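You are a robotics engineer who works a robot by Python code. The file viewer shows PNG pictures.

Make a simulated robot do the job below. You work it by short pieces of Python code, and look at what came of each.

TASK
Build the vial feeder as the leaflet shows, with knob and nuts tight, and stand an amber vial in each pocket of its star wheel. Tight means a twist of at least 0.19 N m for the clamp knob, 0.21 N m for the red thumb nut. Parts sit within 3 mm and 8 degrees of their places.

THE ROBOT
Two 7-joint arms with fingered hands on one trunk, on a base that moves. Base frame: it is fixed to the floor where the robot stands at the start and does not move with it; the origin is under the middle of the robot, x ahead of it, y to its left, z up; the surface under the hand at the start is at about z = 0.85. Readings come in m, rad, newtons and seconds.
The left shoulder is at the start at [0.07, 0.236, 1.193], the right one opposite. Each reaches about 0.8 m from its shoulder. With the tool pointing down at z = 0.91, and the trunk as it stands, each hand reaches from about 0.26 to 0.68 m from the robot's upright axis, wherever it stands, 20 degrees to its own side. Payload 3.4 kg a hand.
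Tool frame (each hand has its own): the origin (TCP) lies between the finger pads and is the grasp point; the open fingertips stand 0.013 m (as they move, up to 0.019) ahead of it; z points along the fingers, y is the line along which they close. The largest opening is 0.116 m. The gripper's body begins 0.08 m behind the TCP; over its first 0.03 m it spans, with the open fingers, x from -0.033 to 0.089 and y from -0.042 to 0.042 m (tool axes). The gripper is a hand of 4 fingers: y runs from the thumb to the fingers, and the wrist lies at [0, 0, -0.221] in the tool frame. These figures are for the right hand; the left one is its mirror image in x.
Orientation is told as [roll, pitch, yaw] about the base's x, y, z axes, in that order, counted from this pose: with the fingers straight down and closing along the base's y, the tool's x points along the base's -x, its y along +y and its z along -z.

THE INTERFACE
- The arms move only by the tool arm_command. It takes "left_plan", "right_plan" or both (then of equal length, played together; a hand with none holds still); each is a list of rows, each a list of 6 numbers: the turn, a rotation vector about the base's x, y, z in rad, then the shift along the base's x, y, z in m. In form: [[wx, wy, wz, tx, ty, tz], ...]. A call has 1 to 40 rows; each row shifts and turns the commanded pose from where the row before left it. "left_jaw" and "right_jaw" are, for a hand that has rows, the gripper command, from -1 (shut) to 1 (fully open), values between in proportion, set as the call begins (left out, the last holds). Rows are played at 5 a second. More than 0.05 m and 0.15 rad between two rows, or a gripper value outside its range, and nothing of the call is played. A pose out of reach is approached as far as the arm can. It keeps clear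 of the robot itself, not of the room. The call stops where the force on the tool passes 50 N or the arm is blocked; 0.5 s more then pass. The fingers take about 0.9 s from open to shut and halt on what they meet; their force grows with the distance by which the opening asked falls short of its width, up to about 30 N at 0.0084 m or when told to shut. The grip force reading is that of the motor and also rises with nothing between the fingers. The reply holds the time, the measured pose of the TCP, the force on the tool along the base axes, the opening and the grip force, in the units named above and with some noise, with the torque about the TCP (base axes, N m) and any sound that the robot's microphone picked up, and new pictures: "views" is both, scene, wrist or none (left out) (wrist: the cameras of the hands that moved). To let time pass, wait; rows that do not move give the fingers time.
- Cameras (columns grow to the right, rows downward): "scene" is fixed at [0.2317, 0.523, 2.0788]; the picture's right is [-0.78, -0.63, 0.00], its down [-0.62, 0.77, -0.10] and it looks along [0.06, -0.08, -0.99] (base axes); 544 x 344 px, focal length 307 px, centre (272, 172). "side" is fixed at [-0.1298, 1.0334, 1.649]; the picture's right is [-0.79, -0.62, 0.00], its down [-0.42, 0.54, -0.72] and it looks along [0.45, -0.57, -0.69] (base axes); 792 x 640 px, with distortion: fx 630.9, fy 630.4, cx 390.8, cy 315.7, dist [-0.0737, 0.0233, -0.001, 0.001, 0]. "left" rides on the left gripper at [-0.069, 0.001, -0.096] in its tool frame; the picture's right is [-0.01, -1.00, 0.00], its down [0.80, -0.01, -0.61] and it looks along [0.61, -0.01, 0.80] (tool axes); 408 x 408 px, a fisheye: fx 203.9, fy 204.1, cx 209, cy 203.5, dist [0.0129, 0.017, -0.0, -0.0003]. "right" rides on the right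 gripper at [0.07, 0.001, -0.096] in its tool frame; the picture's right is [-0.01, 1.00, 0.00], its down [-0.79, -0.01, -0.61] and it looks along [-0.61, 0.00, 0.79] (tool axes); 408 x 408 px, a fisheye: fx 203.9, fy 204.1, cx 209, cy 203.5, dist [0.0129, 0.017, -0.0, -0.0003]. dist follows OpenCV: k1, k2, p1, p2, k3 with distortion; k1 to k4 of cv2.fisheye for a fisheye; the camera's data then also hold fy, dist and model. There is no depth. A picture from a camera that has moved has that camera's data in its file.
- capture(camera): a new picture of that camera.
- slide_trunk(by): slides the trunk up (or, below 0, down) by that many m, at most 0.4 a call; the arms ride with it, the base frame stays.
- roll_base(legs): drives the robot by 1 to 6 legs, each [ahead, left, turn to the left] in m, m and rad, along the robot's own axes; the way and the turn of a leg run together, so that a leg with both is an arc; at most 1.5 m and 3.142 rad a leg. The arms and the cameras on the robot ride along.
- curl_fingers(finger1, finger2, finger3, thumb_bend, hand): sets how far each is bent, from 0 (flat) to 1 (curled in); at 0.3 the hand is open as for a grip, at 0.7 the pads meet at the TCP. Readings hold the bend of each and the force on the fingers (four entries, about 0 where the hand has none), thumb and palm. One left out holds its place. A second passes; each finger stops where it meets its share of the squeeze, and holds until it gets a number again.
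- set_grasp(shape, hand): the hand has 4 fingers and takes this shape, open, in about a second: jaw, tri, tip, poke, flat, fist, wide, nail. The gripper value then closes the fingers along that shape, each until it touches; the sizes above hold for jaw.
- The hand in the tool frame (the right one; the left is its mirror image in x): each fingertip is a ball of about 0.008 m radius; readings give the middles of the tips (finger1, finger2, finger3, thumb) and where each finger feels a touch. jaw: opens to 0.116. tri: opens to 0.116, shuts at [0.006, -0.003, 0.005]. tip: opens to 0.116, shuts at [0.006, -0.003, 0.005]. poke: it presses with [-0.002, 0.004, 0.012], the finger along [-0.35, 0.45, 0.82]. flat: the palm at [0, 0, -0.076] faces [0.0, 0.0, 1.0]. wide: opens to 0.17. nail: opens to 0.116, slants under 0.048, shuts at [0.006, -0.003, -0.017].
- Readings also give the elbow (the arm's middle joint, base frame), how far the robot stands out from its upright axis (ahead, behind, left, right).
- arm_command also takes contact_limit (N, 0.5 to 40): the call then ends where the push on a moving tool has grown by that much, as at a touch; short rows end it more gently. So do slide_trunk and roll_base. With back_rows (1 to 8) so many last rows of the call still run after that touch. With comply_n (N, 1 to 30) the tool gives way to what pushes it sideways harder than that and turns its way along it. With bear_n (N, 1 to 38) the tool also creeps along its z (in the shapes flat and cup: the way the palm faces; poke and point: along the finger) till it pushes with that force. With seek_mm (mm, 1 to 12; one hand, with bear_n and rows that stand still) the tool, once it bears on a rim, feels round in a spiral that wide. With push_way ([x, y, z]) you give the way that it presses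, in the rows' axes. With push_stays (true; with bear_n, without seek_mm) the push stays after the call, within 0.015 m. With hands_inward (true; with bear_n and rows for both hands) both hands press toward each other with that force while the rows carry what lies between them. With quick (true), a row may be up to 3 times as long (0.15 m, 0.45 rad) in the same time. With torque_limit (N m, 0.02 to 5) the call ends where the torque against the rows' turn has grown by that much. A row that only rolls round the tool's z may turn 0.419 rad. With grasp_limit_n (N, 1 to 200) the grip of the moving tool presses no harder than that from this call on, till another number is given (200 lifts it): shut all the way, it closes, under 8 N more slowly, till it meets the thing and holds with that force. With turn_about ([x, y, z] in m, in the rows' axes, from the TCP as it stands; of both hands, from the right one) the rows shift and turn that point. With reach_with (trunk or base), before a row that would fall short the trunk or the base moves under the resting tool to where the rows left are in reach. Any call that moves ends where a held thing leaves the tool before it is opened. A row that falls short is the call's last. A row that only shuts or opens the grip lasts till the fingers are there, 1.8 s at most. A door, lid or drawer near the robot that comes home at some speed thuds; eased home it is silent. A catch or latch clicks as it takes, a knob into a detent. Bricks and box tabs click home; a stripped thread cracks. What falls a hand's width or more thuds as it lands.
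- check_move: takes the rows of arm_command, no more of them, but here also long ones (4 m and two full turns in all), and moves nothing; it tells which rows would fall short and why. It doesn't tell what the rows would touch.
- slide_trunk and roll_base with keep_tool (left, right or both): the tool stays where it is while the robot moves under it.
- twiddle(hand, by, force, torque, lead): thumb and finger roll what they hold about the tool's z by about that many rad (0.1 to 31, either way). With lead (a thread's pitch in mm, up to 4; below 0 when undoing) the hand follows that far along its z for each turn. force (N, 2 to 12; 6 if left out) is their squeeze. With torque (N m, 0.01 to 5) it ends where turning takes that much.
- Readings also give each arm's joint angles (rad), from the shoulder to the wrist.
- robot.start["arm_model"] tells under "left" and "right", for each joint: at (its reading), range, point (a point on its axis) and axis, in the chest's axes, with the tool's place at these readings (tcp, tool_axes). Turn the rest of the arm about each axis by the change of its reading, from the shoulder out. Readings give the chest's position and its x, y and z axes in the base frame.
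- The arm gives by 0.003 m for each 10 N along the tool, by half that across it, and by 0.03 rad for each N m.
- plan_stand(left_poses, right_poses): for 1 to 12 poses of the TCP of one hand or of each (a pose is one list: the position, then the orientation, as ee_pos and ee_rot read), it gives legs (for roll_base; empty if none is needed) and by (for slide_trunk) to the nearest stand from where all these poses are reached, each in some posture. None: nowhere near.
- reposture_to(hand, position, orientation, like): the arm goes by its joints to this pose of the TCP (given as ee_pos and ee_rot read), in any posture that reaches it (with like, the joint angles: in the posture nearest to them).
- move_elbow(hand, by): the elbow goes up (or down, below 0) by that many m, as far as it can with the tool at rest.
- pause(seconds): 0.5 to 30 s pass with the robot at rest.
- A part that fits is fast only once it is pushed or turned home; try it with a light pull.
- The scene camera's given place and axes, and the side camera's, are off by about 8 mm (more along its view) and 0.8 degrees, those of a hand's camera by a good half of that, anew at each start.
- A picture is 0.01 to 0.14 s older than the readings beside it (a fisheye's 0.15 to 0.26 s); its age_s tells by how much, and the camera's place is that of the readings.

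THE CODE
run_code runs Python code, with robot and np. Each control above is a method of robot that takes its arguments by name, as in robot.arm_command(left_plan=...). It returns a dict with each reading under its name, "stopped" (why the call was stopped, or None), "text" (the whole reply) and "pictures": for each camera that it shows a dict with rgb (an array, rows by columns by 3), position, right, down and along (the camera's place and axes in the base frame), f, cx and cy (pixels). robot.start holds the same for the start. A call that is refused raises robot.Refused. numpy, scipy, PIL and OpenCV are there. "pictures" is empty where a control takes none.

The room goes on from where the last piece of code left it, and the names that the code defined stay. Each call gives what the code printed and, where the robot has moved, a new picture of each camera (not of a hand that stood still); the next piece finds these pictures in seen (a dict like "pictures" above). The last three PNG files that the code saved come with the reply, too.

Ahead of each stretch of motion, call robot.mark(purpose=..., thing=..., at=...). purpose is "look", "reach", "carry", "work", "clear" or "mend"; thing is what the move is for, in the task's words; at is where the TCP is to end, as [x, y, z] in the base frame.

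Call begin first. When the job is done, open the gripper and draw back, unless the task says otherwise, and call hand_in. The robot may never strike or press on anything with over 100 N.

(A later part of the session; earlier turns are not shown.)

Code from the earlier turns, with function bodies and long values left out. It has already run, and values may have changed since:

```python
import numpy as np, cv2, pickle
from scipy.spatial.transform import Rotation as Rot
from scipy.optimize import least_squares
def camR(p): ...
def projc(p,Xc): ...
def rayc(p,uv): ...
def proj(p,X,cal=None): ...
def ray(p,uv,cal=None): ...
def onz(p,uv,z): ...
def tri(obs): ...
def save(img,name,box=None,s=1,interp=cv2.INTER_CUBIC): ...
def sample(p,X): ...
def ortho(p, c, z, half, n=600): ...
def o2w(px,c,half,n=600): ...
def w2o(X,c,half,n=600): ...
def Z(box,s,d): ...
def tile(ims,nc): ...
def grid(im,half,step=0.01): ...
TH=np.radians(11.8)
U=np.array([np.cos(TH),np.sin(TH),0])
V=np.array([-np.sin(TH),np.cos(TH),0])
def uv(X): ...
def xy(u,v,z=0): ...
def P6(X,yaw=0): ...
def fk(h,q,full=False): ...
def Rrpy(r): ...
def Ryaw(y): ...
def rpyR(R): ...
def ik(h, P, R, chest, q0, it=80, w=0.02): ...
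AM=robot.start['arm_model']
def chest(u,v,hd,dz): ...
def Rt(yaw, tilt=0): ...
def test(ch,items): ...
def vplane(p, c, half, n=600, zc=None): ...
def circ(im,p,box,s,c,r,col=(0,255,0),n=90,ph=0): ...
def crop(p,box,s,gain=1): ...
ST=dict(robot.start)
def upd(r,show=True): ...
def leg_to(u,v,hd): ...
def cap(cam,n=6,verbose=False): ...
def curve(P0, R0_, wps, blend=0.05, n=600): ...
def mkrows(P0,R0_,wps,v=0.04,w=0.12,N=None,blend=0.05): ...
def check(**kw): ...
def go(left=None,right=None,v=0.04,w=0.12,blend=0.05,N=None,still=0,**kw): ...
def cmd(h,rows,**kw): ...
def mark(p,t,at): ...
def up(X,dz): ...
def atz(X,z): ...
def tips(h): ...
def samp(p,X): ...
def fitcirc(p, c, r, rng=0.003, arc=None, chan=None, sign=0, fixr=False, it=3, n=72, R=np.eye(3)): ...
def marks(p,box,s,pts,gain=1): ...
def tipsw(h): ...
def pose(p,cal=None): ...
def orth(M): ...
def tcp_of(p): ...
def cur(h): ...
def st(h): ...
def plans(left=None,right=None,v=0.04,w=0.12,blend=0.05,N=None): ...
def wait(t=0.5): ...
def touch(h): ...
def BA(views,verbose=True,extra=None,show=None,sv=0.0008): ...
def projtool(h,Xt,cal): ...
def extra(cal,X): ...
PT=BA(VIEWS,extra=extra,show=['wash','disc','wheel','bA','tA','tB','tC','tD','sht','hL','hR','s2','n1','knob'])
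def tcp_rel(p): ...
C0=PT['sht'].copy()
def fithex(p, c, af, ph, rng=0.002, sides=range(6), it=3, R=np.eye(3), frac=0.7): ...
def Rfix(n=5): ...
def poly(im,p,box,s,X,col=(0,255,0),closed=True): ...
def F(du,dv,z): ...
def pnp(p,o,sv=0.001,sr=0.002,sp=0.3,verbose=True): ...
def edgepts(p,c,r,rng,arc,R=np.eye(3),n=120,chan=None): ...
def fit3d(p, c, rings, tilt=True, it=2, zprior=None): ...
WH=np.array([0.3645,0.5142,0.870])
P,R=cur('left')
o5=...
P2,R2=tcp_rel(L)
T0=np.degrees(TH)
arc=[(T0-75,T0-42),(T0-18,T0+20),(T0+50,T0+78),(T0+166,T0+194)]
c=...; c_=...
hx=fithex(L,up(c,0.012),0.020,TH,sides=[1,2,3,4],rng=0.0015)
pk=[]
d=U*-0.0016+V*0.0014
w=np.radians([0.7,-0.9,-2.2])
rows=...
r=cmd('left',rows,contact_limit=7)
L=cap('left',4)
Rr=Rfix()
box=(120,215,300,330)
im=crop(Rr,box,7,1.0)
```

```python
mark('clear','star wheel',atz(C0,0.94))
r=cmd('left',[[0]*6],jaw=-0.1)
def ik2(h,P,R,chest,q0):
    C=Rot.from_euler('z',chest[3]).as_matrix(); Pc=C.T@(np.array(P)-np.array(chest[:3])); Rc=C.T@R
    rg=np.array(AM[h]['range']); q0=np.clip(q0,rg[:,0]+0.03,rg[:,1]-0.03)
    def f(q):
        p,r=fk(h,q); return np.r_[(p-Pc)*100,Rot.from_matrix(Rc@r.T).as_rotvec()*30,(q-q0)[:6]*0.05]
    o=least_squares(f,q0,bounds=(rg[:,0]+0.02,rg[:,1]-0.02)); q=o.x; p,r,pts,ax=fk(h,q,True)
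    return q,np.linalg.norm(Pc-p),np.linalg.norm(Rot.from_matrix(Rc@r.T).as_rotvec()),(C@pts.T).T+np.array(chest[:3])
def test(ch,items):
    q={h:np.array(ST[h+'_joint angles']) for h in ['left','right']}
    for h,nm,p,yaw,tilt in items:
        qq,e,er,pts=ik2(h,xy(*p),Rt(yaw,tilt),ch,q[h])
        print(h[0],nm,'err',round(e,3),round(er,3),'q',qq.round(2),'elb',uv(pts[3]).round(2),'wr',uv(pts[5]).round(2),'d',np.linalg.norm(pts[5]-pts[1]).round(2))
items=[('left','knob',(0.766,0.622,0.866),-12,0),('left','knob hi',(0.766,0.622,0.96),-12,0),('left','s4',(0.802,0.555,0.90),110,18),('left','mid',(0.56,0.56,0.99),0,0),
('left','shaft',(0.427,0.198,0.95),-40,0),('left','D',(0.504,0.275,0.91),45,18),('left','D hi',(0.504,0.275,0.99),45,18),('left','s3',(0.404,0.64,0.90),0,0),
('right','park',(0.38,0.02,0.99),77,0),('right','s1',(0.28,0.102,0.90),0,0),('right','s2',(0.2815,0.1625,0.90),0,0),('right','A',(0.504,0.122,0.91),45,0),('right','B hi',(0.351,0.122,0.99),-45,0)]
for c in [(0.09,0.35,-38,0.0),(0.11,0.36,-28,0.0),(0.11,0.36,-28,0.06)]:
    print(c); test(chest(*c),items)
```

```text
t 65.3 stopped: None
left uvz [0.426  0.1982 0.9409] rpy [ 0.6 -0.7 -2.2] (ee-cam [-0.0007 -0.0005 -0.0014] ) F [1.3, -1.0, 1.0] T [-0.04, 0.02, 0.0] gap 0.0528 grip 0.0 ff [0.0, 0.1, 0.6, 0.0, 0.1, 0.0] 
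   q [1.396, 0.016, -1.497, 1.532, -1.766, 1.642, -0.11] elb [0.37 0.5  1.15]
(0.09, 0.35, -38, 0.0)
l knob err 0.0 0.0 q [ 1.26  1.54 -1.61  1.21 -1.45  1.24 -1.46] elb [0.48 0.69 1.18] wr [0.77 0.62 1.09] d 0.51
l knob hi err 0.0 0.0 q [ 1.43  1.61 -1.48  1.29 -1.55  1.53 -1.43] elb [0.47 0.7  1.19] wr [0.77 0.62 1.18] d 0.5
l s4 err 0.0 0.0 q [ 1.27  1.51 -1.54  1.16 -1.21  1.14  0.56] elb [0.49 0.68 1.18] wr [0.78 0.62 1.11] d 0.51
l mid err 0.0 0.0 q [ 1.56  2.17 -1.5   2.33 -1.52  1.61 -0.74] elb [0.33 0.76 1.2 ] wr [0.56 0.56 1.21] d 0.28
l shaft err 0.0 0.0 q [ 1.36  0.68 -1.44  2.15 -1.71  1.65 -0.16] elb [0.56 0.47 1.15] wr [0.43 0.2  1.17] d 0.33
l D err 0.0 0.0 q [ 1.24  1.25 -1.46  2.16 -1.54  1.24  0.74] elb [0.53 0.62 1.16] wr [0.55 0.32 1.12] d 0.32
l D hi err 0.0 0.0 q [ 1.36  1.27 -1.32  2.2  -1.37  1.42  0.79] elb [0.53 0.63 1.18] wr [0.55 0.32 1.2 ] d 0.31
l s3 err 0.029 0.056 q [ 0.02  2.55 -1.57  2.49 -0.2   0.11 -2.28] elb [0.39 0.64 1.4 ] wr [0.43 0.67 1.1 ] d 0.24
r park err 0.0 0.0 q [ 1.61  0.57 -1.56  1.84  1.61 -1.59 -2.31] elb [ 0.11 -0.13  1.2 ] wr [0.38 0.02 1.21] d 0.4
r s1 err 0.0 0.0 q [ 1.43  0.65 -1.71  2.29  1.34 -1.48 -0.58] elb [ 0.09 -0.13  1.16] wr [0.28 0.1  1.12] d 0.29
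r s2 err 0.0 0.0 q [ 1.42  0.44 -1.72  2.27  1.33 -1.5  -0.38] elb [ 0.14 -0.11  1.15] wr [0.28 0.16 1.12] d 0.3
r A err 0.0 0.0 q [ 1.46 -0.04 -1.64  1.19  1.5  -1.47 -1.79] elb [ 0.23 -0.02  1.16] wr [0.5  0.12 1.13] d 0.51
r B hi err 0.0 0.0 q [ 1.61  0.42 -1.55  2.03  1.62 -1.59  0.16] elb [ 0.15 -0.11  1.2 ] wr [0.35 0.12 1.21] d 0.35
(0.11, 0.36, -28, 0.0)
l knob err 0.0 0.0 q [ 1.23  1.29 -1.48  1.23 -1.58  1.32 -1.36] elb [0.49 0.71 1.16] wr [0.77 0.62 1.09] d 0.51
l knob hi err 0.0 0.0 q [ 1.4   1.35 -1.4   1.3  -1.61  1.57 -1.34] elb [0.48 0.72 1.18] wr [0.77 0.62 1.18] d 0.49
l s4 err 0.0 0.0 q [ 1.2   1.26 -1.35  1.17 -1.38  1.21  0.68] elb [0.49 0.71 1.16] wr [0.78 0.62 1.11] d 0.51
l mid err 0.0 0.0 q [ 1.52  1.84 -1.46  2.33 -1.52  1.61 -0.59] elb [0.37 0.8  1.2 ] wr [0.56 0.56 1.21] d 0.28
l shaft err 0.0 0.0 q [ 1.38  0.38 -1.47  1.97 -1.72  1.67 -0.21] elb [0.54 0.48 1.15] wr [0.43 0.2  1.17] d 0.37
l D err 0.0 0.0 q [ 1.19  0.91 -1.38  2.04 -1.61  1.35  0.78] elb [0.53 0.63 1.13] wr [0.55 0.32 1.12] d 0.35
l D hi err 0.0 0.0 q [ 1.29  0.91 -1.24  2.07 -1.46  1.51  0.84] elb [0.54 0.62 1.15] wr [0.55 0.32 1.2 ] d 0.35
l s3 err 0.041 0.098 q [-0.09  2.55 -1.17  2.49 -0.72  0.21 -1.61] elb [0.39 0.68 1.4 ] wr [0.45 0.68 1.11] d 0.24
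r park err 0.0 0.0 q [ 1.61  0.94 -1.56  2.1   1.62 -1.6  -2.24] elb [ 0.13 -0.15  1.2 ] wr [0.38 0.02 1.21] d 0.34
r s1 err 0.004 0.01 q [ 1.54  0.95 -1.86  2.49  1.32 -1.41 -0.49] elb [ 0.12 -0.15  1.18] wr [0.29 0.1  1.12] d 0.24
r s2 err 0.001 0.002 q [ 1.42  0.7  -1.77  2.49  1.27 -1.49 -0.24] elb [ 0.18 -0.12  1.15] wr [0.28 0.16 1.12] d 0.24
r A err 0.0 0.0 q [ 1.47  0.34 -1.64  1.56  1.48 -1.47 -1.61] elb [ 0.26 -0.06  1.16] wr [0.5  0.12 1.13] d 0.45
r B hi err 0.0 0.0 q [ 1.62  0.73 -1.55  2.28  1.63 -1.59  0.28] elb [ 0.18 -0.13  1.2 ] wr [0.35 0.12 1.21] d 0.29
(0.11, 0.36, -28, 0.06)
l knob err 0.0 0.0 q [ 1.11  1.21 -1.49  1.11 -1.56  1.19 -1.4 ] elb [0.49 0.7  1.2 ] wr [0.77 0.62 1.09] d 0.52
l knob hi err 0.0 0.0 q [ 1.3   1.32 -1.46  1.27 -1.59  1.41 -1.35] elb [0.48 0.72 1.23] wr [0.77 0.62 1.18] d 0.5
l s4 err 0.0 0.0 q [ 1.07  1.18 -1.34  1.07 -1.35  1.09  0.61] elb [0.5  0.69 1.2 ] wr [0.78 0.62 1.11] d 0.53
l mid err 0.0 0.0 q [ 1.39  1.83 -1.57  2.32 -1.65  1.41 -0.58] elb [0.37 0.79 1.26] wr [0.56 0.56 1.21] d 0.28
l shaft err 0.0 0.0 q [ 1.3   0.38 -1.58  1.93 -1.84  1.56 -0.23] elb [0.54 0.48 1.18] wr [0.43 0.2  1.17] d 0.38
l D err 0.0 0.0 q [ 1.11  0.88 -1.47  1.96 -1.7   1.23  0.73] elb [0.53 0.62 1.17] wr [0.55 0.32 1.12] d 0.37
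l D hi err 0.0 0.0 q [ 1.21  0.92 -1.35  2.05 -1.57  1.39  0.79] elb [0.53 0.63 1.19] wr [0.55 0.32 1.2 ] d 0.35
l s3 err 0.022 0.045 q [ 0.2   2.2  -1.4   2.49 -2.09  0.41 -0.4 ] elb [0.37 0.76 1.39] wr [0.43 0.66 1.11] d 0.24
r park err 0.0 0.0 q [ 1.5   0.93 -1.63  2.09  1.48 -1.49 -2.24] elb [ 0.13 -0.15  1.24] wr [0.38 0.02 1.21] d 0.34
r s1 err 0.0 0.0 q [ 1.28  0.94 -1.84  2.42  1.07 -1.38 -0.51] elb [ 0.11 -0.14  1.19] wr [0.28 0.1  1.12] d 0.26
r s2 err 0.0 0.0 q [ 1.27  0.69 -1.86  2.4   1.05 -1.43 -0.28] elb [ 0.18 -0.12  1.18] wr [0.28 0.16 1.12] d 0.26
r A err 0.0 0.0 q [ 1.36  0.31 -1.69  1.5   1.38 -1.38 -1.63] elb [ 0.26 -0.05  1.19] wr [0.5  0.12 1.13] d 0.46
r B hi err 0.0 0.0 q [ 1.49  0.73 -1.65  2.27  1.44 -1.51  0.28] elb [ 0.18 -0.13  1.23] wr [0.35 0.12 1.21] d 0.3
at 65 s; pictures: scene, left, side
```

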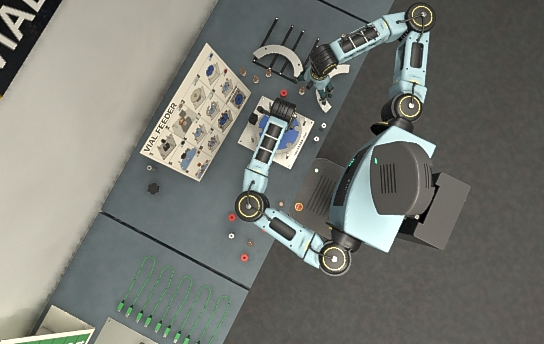

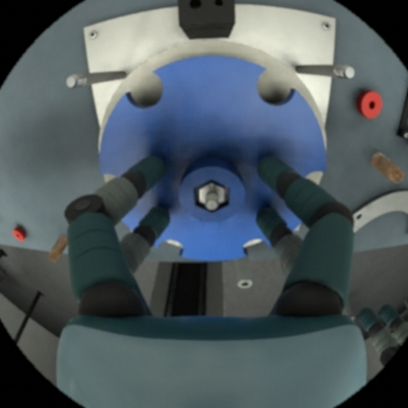

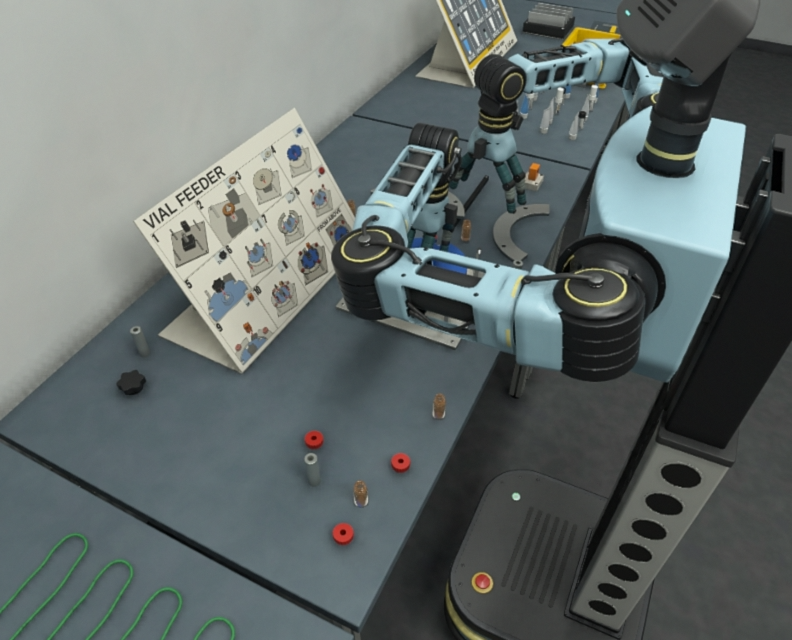

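```python
kw=dict(left=[(atz(C0,1.0),None,0.04),(xy(0.56,0.64,1.0),Rt(-12))])
mark('reach','clamp knob',xy(0.56,0.64,1.0))
r=go(**kw,v=0.04,left_jaw=0.05)
Rr=Rfix(); arcw=[(T0+a-15,T0+a+15) for a in (0,60,120,180,240)]
print('wheel',fit3d(Rr,atz(C0,0.925),[(0,0.078,[(T0+a-15,T0+a+15) for a in (0,60,120,180)],0.005)],tilt=False))
Lg=leg_to(0.09,0.35,-36); print(Lg)
r=upd(robot.roll_base(legs=[Lg],keep_tool='left')); st('left'); st('right')
x,y,h=ST['robot x, y, heading']; print(uv([x,y]),np.degrees(h-TH))
```

```text
t 69.6 stopped: None
left uvz [0.5597 0.6381 0.9983] rpy [ -0.   0. -12.] (ee-cam [-0.0005  0.0017 -0.0006] ) F [0.6, 0.0, 0.3] T [0.02, 0.01, -0.01] gap 0.0602 grip 0.1 ff [0.0, 0.0, 0.0, 0.1, 0.0, 0.0] 
   q [1.436, 0.997, -1.299, 1.436, -1.667, 1.716, -1.36] elb [0.27 0.73 1.18]
wheel (array([0.378 , 0.2804, 0.9278]), array([0., 0.]), 0.000301139128619253)
[0.03374767354614106, 0.08587508451730805, -0.6353696789826278]
t 75.5 stopped: None
left uvz [0.5599 0.6371 0.9994] rpy [  0.   -0.1 -12.2] (ee-cam [-0.001  -0.0022 -0.0002] ) F [0.0, -1.1, 0.1] T [-0.02, -0.03, 0.04] gap 0.0602 grip 0.0 ff [0.0, 0.0, 0.0, 0.0, 0.1, 0.1] 
   q [1.395, 2.314, -1.403, 2.236, -1.456, 1.52, -1.216] elb [0.29 0.77 1.23]
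right uvz [ 0.2088 -0.0684  0.9914] rpy [-0.1  0.1 40.2] (ee-cam [-0.0024 -0.0001 -0.0016] ) F [0.5, -0.4, 0.3] T [0.01, -0.03, 0.01] gap 0.1158 grip 0.0 ff [0.1, 0.0, 0.0, 0.0, 0.0, 0.0] 
   q [1.614, 1.388, -1.559, 2.346, 1.613, -1.606, -1.951] elb [-0.09 -0.14  1.2 ]
[0.0876 0.3524] -36.379889411112316
at 75 s; pictures: scene, right, left, side
```

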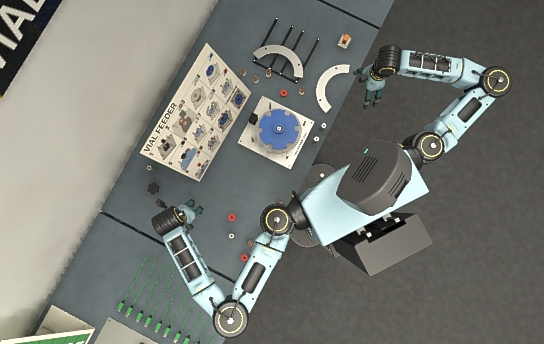

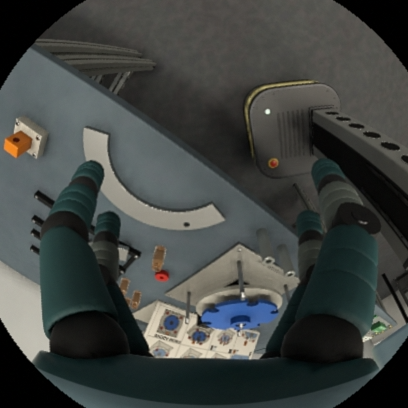

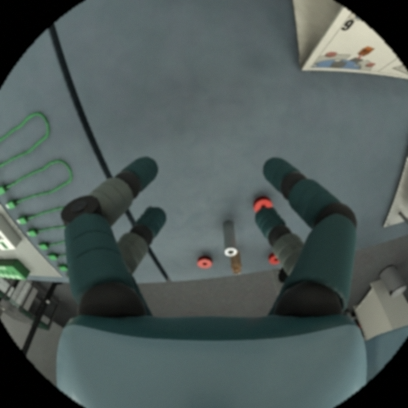

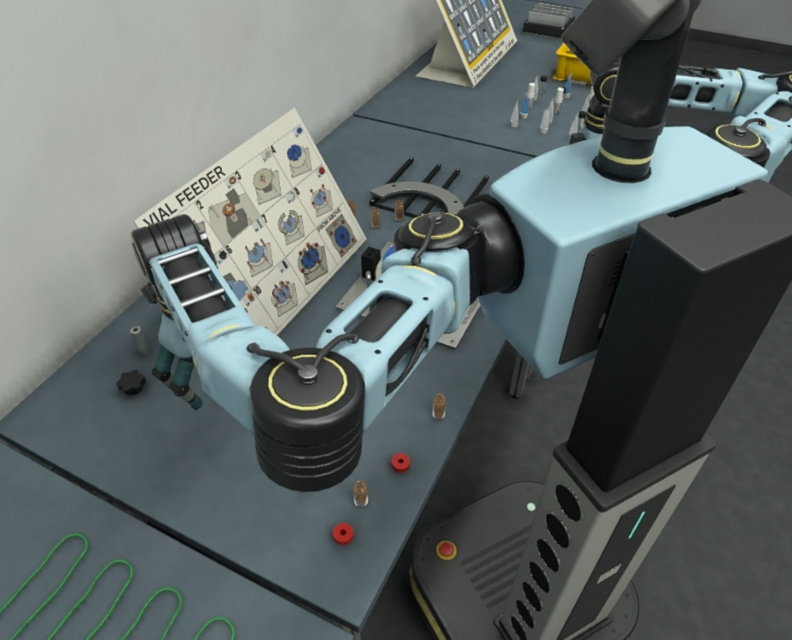

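```python
K=PT['knob'].copy()
mark('reach','clamp knob',atz(K,0.905))
r=upd(robot.set_grasp(shape='tip',hand='left')); print(tips('left'))
kw=dict(left=[(atz(K,0.97),Rt(-12),0.05),(atz(K,0.905),Rt(-12))])
check(**kw)
r=go(**kw,v=0.035,left_jaw=-0.1,still=2); print(tips('left'),ST['left_bend'])
L=cap('left',5); Lk=L
P,R=cur('left')
save(np.hstack([grid(ortho(L,K,K[2],0.04,700),0.04)*1.6,grid(ortho(L,PT['s4'],PT['s4'][2],0.04,700),0.04)]),'a.png')
```

```text
t 76.4 stopped: None
[[-0.0189  0.0647  0.0049]
 [ 0.0193  0.0647  0.0047]
 [ 0.019  -0.0664  0.005 ]
 [-0.0184 -0.064   0.0048]]
9 rows; every row is in reach
left fingertips at the last pose, as now bent (base frame): [[0.642, 0.828, 0.899], [0.604, 0.828, 0.899], [0.604, 0.697, 0.899], [0.642, 0.698, 0.899]]
t 79.1 stopped: None
left uvz [0.7681 0.6207 0.9045] rpy [ -0.1  -0.1 -12.2] (ee-cam [-0.0016 -0.0008 -0.0016] ) F [-0.5, 0.5, -0.1] T [-0.03, -0.02, -0.02] gap 0.0518 grip 0.0 ff [0.0, 0.0, 0.0, 0.1, 0.0, 0.1] 
   q [1.178, 1.541, -1.395, 1.272, -1.517, 1.356, -1.422] elb [0.48 0.7  1.19]
[[-0.0191  0.034   0.0049]
 [ 0.0193  0.034   0.0055]
 [ 0.019  -0.0334  0.0053]
 [-0.0187 -0.0343  0.0052]] [0.52, 0.52, 0.52, 0.52]
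at 79 s; pictures: scene, left, side, a.png
```

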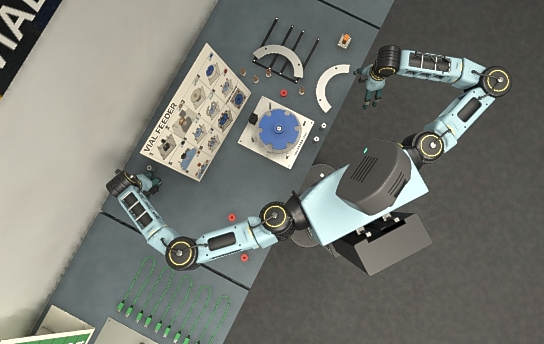

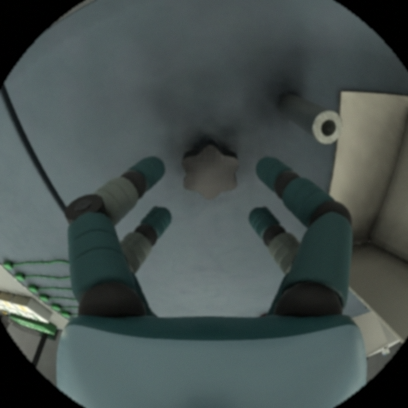

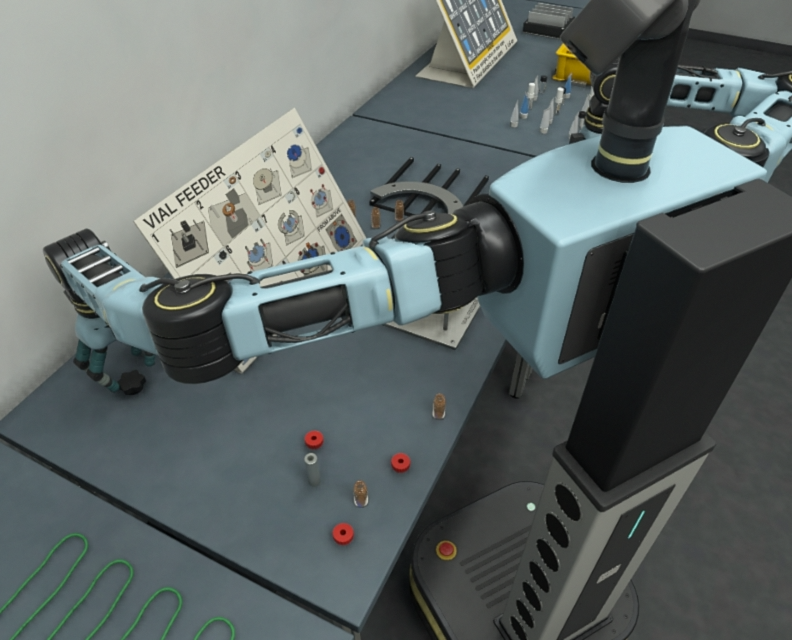

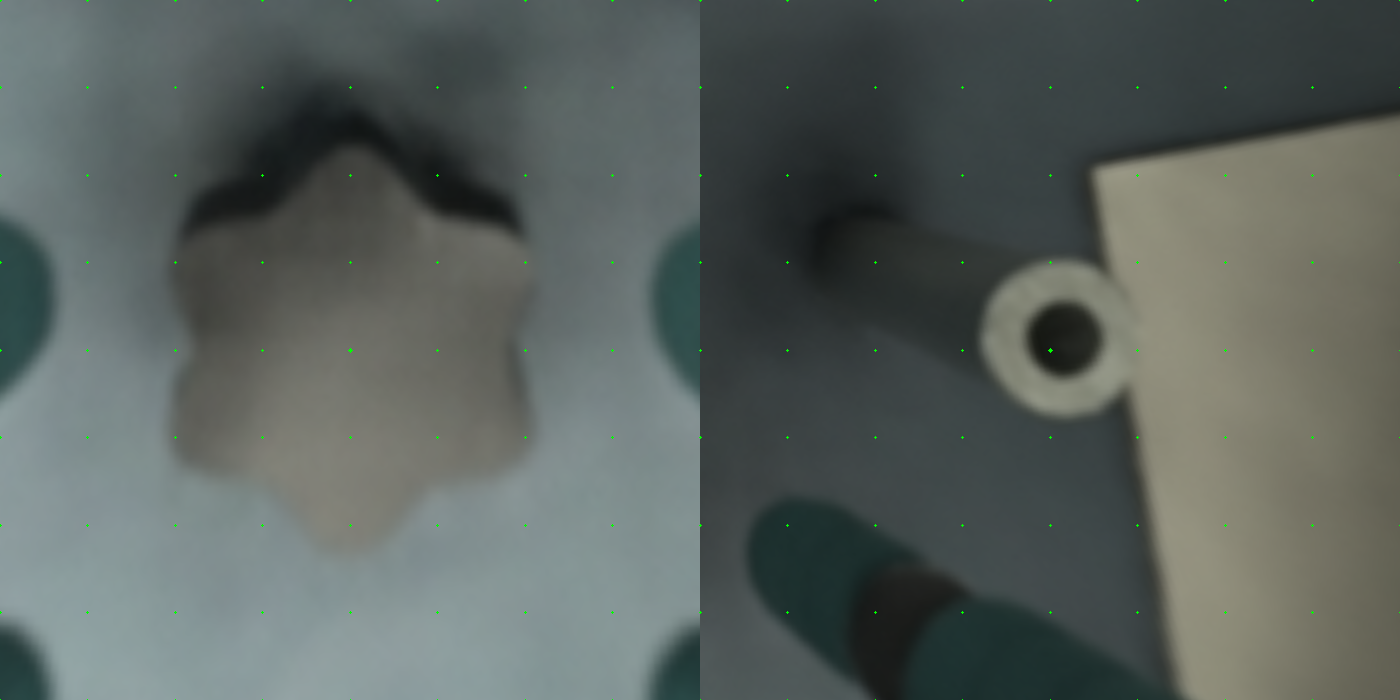

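```python
c,_,_=fitcirc(Lk,PT['s4']+[0.0013,-0.0017,0],0.0043,rng=0.002); print('s4',c,uv(c)); S4v=(Lk,proj(Lk,c)[0])
print(fit3d(Lk,c,[(0,0.009,[(0,360)],0.0015)],tilt=False))
mark('reach','clamp knob',atz(K,0.869))
r=go(left=[(atz(K+[0.0002,-0.0003,0],0.8695),Rt(-12))],v=0.02)
r=cmd('left',[[0]*6],jaw=-1,grasp_limit_n=12); print(tips('left'),r.get('left_touch'))
P,R=cur('left'); Pk=P
if min(np.array(ST['left_finger forces'])[[0,1,2,4]])>3:
    kw=dict(left=[(atz(P,0.98),None,0.05),(xy(0.60,0.60,1.02),None,0.08),(xy(0.55,0.34,1.03),None,0.08),(atz(C0,1.01),Rt(0),0.03),(atz(C0,0.975),Rt(0))])
    check(**kw)
    mark('carry','clamp knob',atz(C0,0.975))
    r=go(**kw,v=0.04,still=2); print(tips('left'),r.get('left_touch'),r.get('left_mean force'))
    L=cap('left',5)
    save(marks(L,(20,0,400,300),4,{k:PT[k] for k in ['sht','tA','tB','tC','tD','hL','hR','s1','s2','pFL','pFR','n1']},1.2),'a.png')
```

```text
s4 [0.6736 0.7053 0.9098] [0.8036 0.5526 0.9098]
(array([0.6737, 0.7052, 0.9091]), array([-0.,  0.]), 0.00022461224474882788)
t 80.2 stopped: None
left uvz [0.7649 0.6206 0.8692] rpy [ -0.1   0.  -11.7] (ee-cam [-0.0008  0.0004  0.0004] ) F [-0.3, 0.0, 0.1] T [0.01, 0.0, 0.01] gap 0.0518 grip 0.0 ff [0.0, 0.1, 0.0, 0.1, 0.0, 0.0] 
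   q [1.115, 1.511, -1.431, 1.239, -1.489, 1.262, -1.424] elb [0.48 0.7  1.18]
t 81.7 stopped: None
left uvz [0.7648 0.6205 0.8692] rpy [ -0.1  -0.  -11.7] (ee-cam [-0.0007  0.0003  0.0005] ) F [-0.2, -0.9, 1.7] T [-0.04, -0.02, -0.02] gap 0.019 grip 0.1 ff [0.7, 3.6, 0.1, 0.1, 3.9, 0.0] 
   q [1.115, 1.513, -1.431, 1.241, -1.489, 1.264, -1.424] elb [0.48 0.7  1.18]
[[-0.0198  0.025   0.0042]
 [ 0.0183  0.0182  0.0049]
 [ 0.019  -0.0214  0.0048]
 [-0.0194 -0.0158  0.0046]] [[-0.0134, 0.0212, 0.0047], [0.0132, 0.016, 0.0052], None, [-0.0135, -0.014, 0.0046]]
at 82 s; pictures: scene, left, side
```

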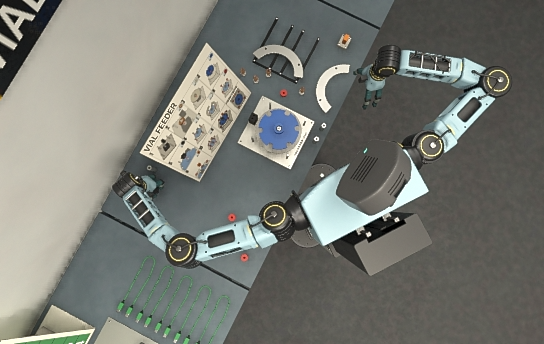

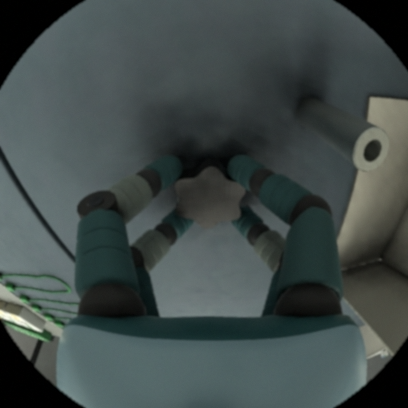

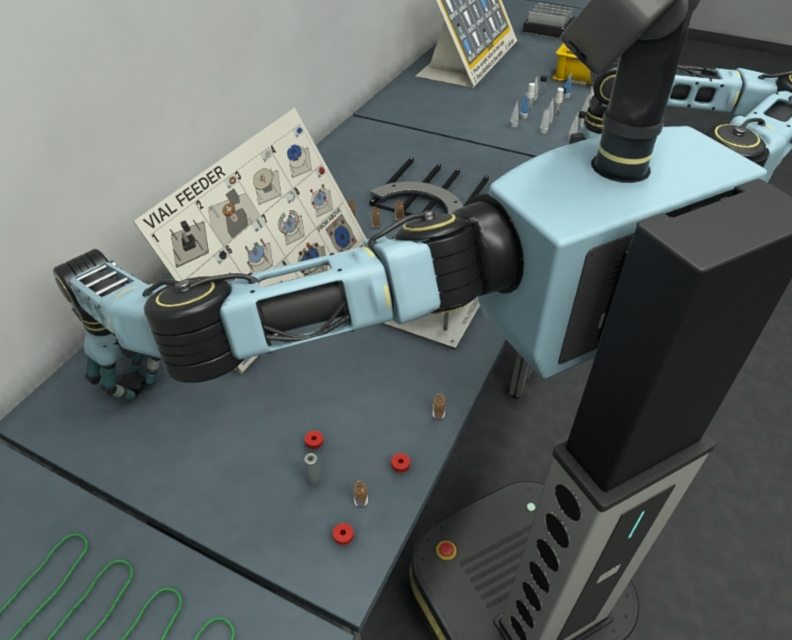

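```python
r=wait(0.8); st('left'); print(tips('left'),r.get('left_touch'),ST['left_bend'])
```

```text
left uvz [0.7634 0.6203 0.8719] rpy [ -0.1   0.1 -11.7] (ee-cam [ 0.0004 -0.0011 -0.0016] ) F [0.1, -0.3, 3.3] T [0.02, 0.02, -0.01] gap 0.0097 grip 0.0 ff [1.0, 8.3, 0.1, 0.0, 8.6, 0.1] 
   q [1.117, 1.513, -1.429, 1.241, -1.491, 1.265, -1.424] elb [0.48 0.7  1.18]
[[-0.0198  0.025   0.0042]
 [ 0.0193  0.018   0.0075]
 [ 0.0188 -0.0222  0.0034]
 [-0.0186 -0.0127  0.0077]] [[-0.0117, 0.0233, 0.0055], [0.0135, 0.0159, 0.0069], None, [-0.0139, -0.0108, 0.0079]] [0.58, 0.62, 0.61, 0.7]
at 82 s; pictures: scene, left, side
```

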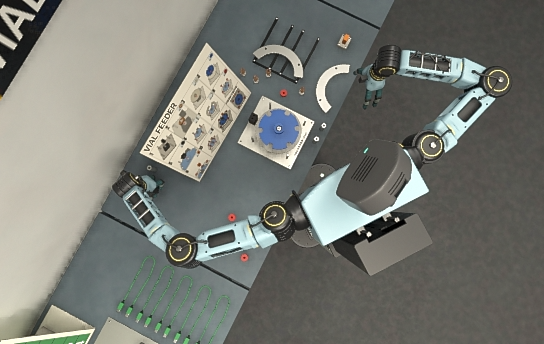

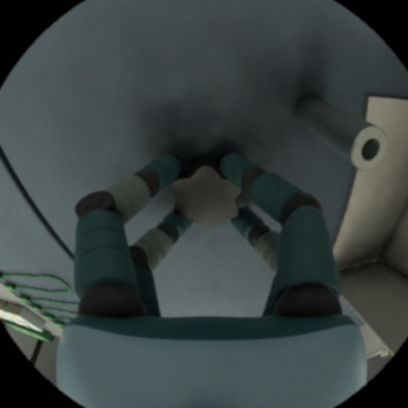

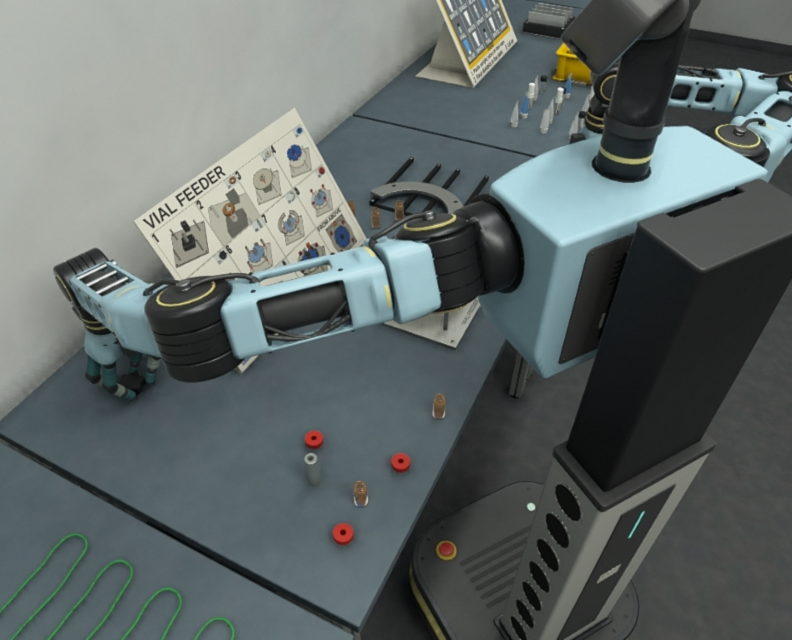

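```python
r=wait(1.0); st('left'); print(tips('left'),r.get('left_touch'),ST['left_bend']); print(r['text'][:900])
L=cap('left',4); save(marks(L,(110,110,310,280),6,{'f%d'%i:t for i,t in enumerate(tipsw('left'))},1.8),'a.png')
```

```text
left uvz [0.7643 0.6214 0.8705] rpy [  0.    0.1 -11.7] (ee-cam [-0.001   0.0003  0.0002] ) F [-0.3, 0.9, 2.0] T [0.03, 0.01, 0.0] gap 0.0079 grip 12.0 ff [8.4, 20.4, 5.2, 0.1, 18.1, 0.0] 
   q [1.115, 1.511, -1.429, 1.241, -1.491, 1.265, -1.424] elb [0.48 0.7  1.18]
[[-0.0187  0.0189  0.0041]
 [ 0.0187  0.0155  0.006 ]
 [ 0.0187 -0.0113  0.0015]
 [-0.021  -0.011   0.0068]] [[-0.0137, 0.0171, 0.0035], [0.0143, 0.0127, 0.007], [0.014, -0.009, 0.0026], [-0.0162, -0.0095, 0.0058]] [0.63, 0.65, 0.68, 0.7]
clock: 83.5
left_ee_pos: [0.62, 0.7647, 0.8707]
left_ee_rot: [0.001, 0.002, 0.001]
left_ft_force: [-0.3, 0.9, 2.0]
left_mean force: [0.24, -0.34, 3.02]
left_ft_torque: [0.03, 0.01, 0.0]
left_finger_gap: 0.0079
left_grip_force: 12.0
left_shape: tip
left_bend: [0.63, 0.65, 0.68, 0.7]
left_finger forces: [8.4, 20.4, 5.2, 0.1, 18.1, 0.0]
left_fingertips: [[-0.0187, 0.0189, 0.0041], [0.0187, 0.0155, 0.006], [0.0187, -0.0113, 0.0015], [-0.021, -0.011, 0.0068]]
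left_touch: [[-0.0137, 0.0171, 0.0035], [0.0143, 0.0127, 0.007], [0.014, -0.009, 0.0026], [-0.0162, -0.0095, 0.0058]]
left_joint angles: [1.115, 1.511, -1.429, 1.241, -1.491, 1.265, -1.424]
left_elbow: [0.3291, 0.7797, 1.1818]
right_ee_pos: [0.2183, -0.0249, 0.9917]
right_ee_rot: [-0.002, 0.001, 0.909]
right_ft_force: [0.3, 0.1, 0.0]
right_mean force: [-0.12, 0.02, 0.15]
right_ft_torque: [-0.02, -0.01, -0.05]
right_finger_gap: 0.1158
rig
at 83 s; pictures: scene, side, a.png
```

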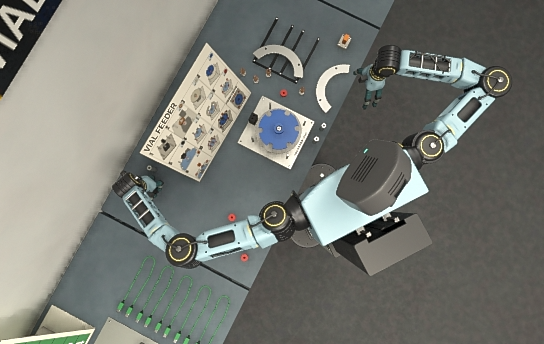

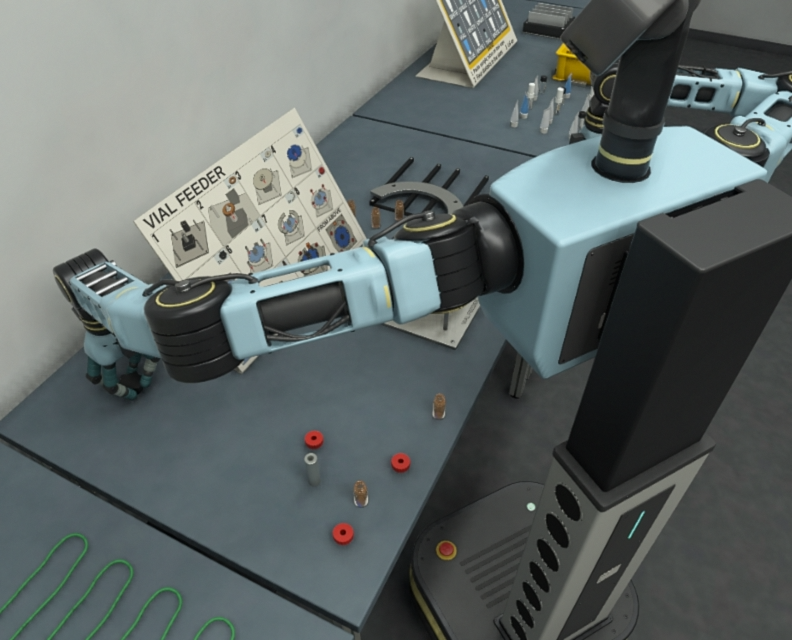

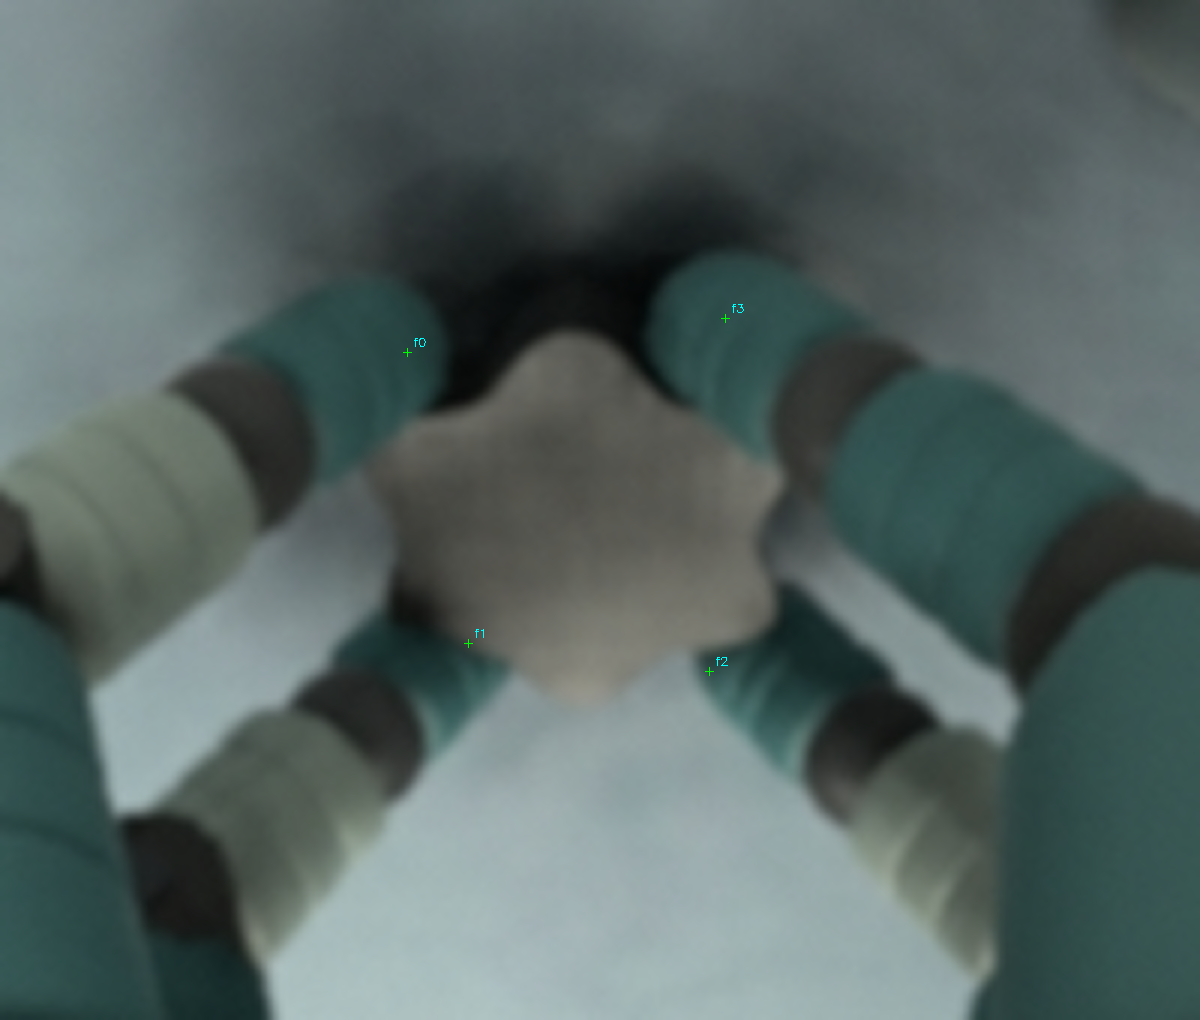

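```python
P,R=cur('left'); Pk=P
tgt=C0+V*-0.0025
kw=dict(left=[(atz(P,0.98),None,0.05),(xy(0.60,0.60,1.02),None,0.08),(xy(0.55,0.34,1.03),None,0.08),(atz(tgt,1.01),Rt(0),0.03),(atz(tgt,0.977),Rt(0))])
check(**kw)
mark('carry','clamp knob',atz(tgt,0.977))
r=go(**kw,v=0.04,still=2); print(tips('left'),r.get('left_touch'),r.get('left_mean force'))
L=cap('left',5)
save(marks(L,(20,0,400,300),4,{k:PT[k] for k in ['sht','tA','tB','tC','tD','hL','hR','s1','s2','pFL','pFR','n1']},1.2),'a.png')
```

```text
21 rows; every row is in reach
left fingertips at the last pose, as now bent (base frame): [[0.393, 0.301, 0.972], [0.357, 0.289, 0.97], [0.362, 0.263, 0.974], [0.401, 0.272, 0.97]]
t 88.9 stopped: None
left uvz [0.4272 0.197  0.9759] rpy [ 0.1  0.1 -0.1] (ee-cam [ 0.0003 -0.001  -0.0007] ) F [-0.4, 0.3, -1.0] T [-0.01, 0.03, 0.03] gap 0.0063 grip 12.2 ff [11.4, 26.6, 6.6, 0.0, 22.8, 0.0] 
   q [1.388, 0.625, -1.388, 2.115, -1.66, 1.71, 0.538] elb [0.56 0.47 1.16]
[[-0.0184  0.0172  0.0031]
 [ 0.0187  0.0119  0.0058]
 [ 0.0187 -0.0113  0.0015]
 [-0.0221 -0.009   0.0058]] [[-0.0143, 0.0144, 0.0032], [0.0135, 0.0113, 0.0061], [0.0144, -0.0081, 0.0014], [-0.0181, -0.0074, 0.0055]] [0.01, -0.04, -0.53]
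at 89 s; pictures: scene, left, side, a.png
```

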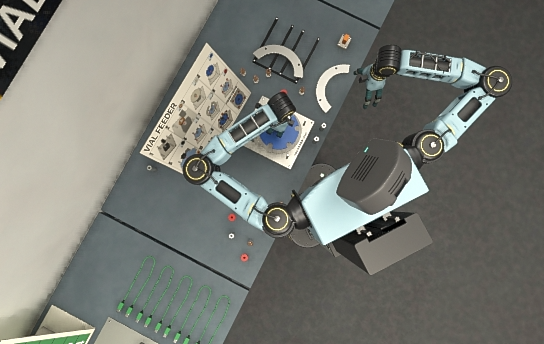

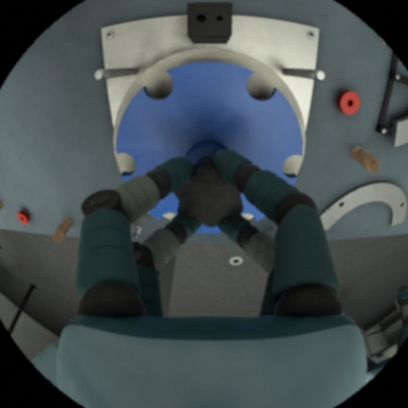

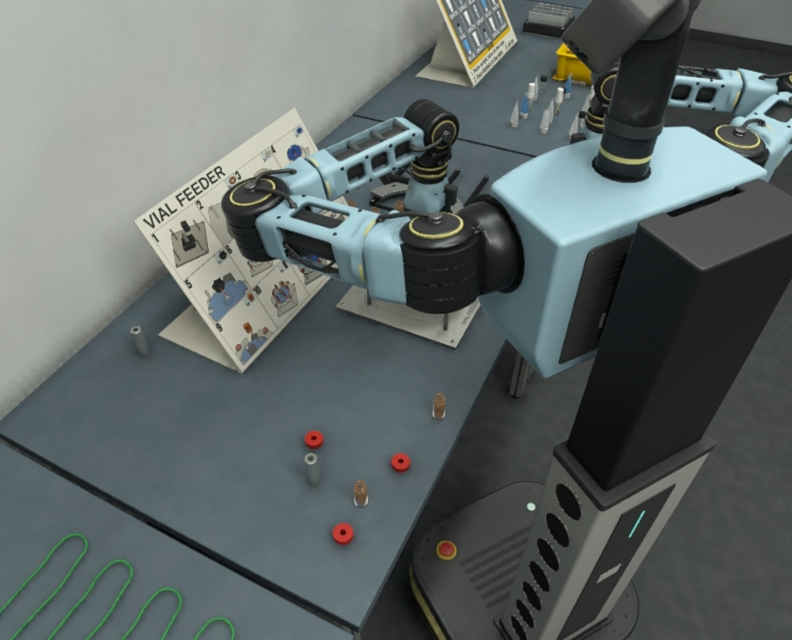

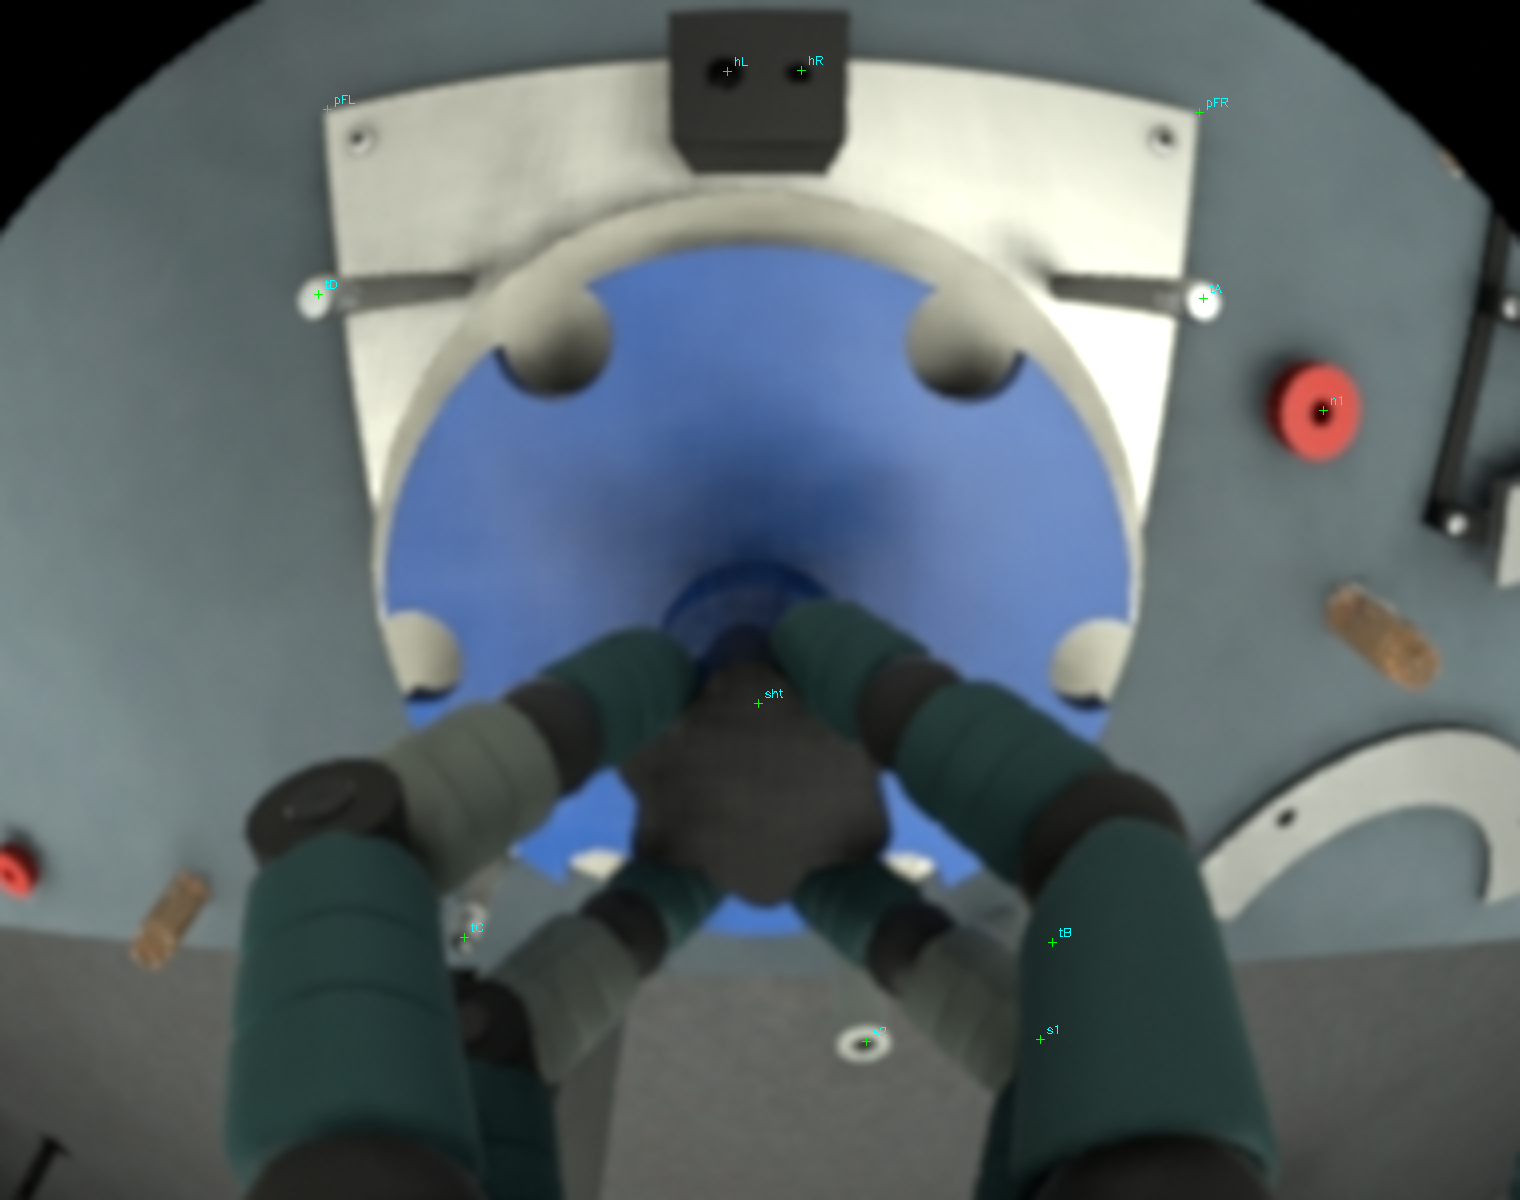

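```python
o6=Z((20,0),4,dict(hL=(724,73),hR=(799,73),pFL=(324,111),pFR=(1199,114),tD=(313,299),tA=(1205,302),n1=(1322,412),g2b=(1286,818),r4=(1456,524),n3=(10,874),s2=(863,1044)))
pnp(L,o6); P2,R2=tcp_rel(L); print('tcp',uv(P2),np.degrees(rpyR(R2)))
def knobpts(c,ph,Rk=np.eye(3),n=120):
    a=np.arange(n)*2*np.pi/n; r=0.0210+0.0026*np.cos(6*(a-ph)); return np.array(c)+np.stack([r*np.cos(a),r*np.sin(a),0*a],1)@Rk.T
box=(160,140,260,240); im0=crop(Lk,box,8,1.6); poly(im0,Lk,box,8,knobpts(K+[0.0002,-0.0003,0],0)); poly(im0,Lk,box,8,knobpts(K+[0.0002,-0.0003,-0.016],0),(255,0,0))
im=crop(L,box,8,2.8); ck=P2+R2@[0,0.0012,0.002]
poly(im,L,box,8,knobpts(ck,TH+np.radians(5))); poly(im,L,box,8,knobpts(up(ck,-0.016),TH+np.radians(5)),(255,0,0))
save(np.hstack([im0,im]),'a.png')
Rr=cap('right',6); q=proj(Rr,atz(C0,0.95))[0].astype(int); box=(q[0]-45,q[1]-35,q[0]+45,q[1]+35); im=crop(Rr,box,12,1.8); circ(im,Rr,box,12,C0,0.0035); poly(im,Rr,box,12,knobpts(up(ck,-0.016),TH+np.radians(5)),(255,0,0)); save(im,'b.png')
print('wheel',fit3d(L,atz(C0,0.926),[(0,0.078,[(T0-75,T0-42),(T0-18,T0+20),(T0+45,T0+78),(T0+172,T0+188)],0.003)]))
```

```text
dcal [ 0.0003 -0.0012  0.     -0.0021  0.0017  0.0004] res {'hL': (-0.1, -0.0), 'hR': (0.2, 0.1), 'pFL': (0.1, -0.1), 'pFR': (-0.0, 0.1), 'tD': (-0.3, 0.0), 'tA': (0.7, 0.1), 'n1': (-0.0, -0.1), 'g2b': (-0.5, -0.2), 'r4': (-0.2, -0.2), 'n3': (0.6, 0.0), 's2': (-0.4, 0.1)}
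tcp [0.4279 0.1965 0.9753] [ 0.018   0.1975 11.7563]
wheel (array([0.3777, 0.2813, 0.9275]), array([ 1.5057, -0.9721]), 0.00016614648488819106)
at 89 s; pictures: a.png, b.png
```

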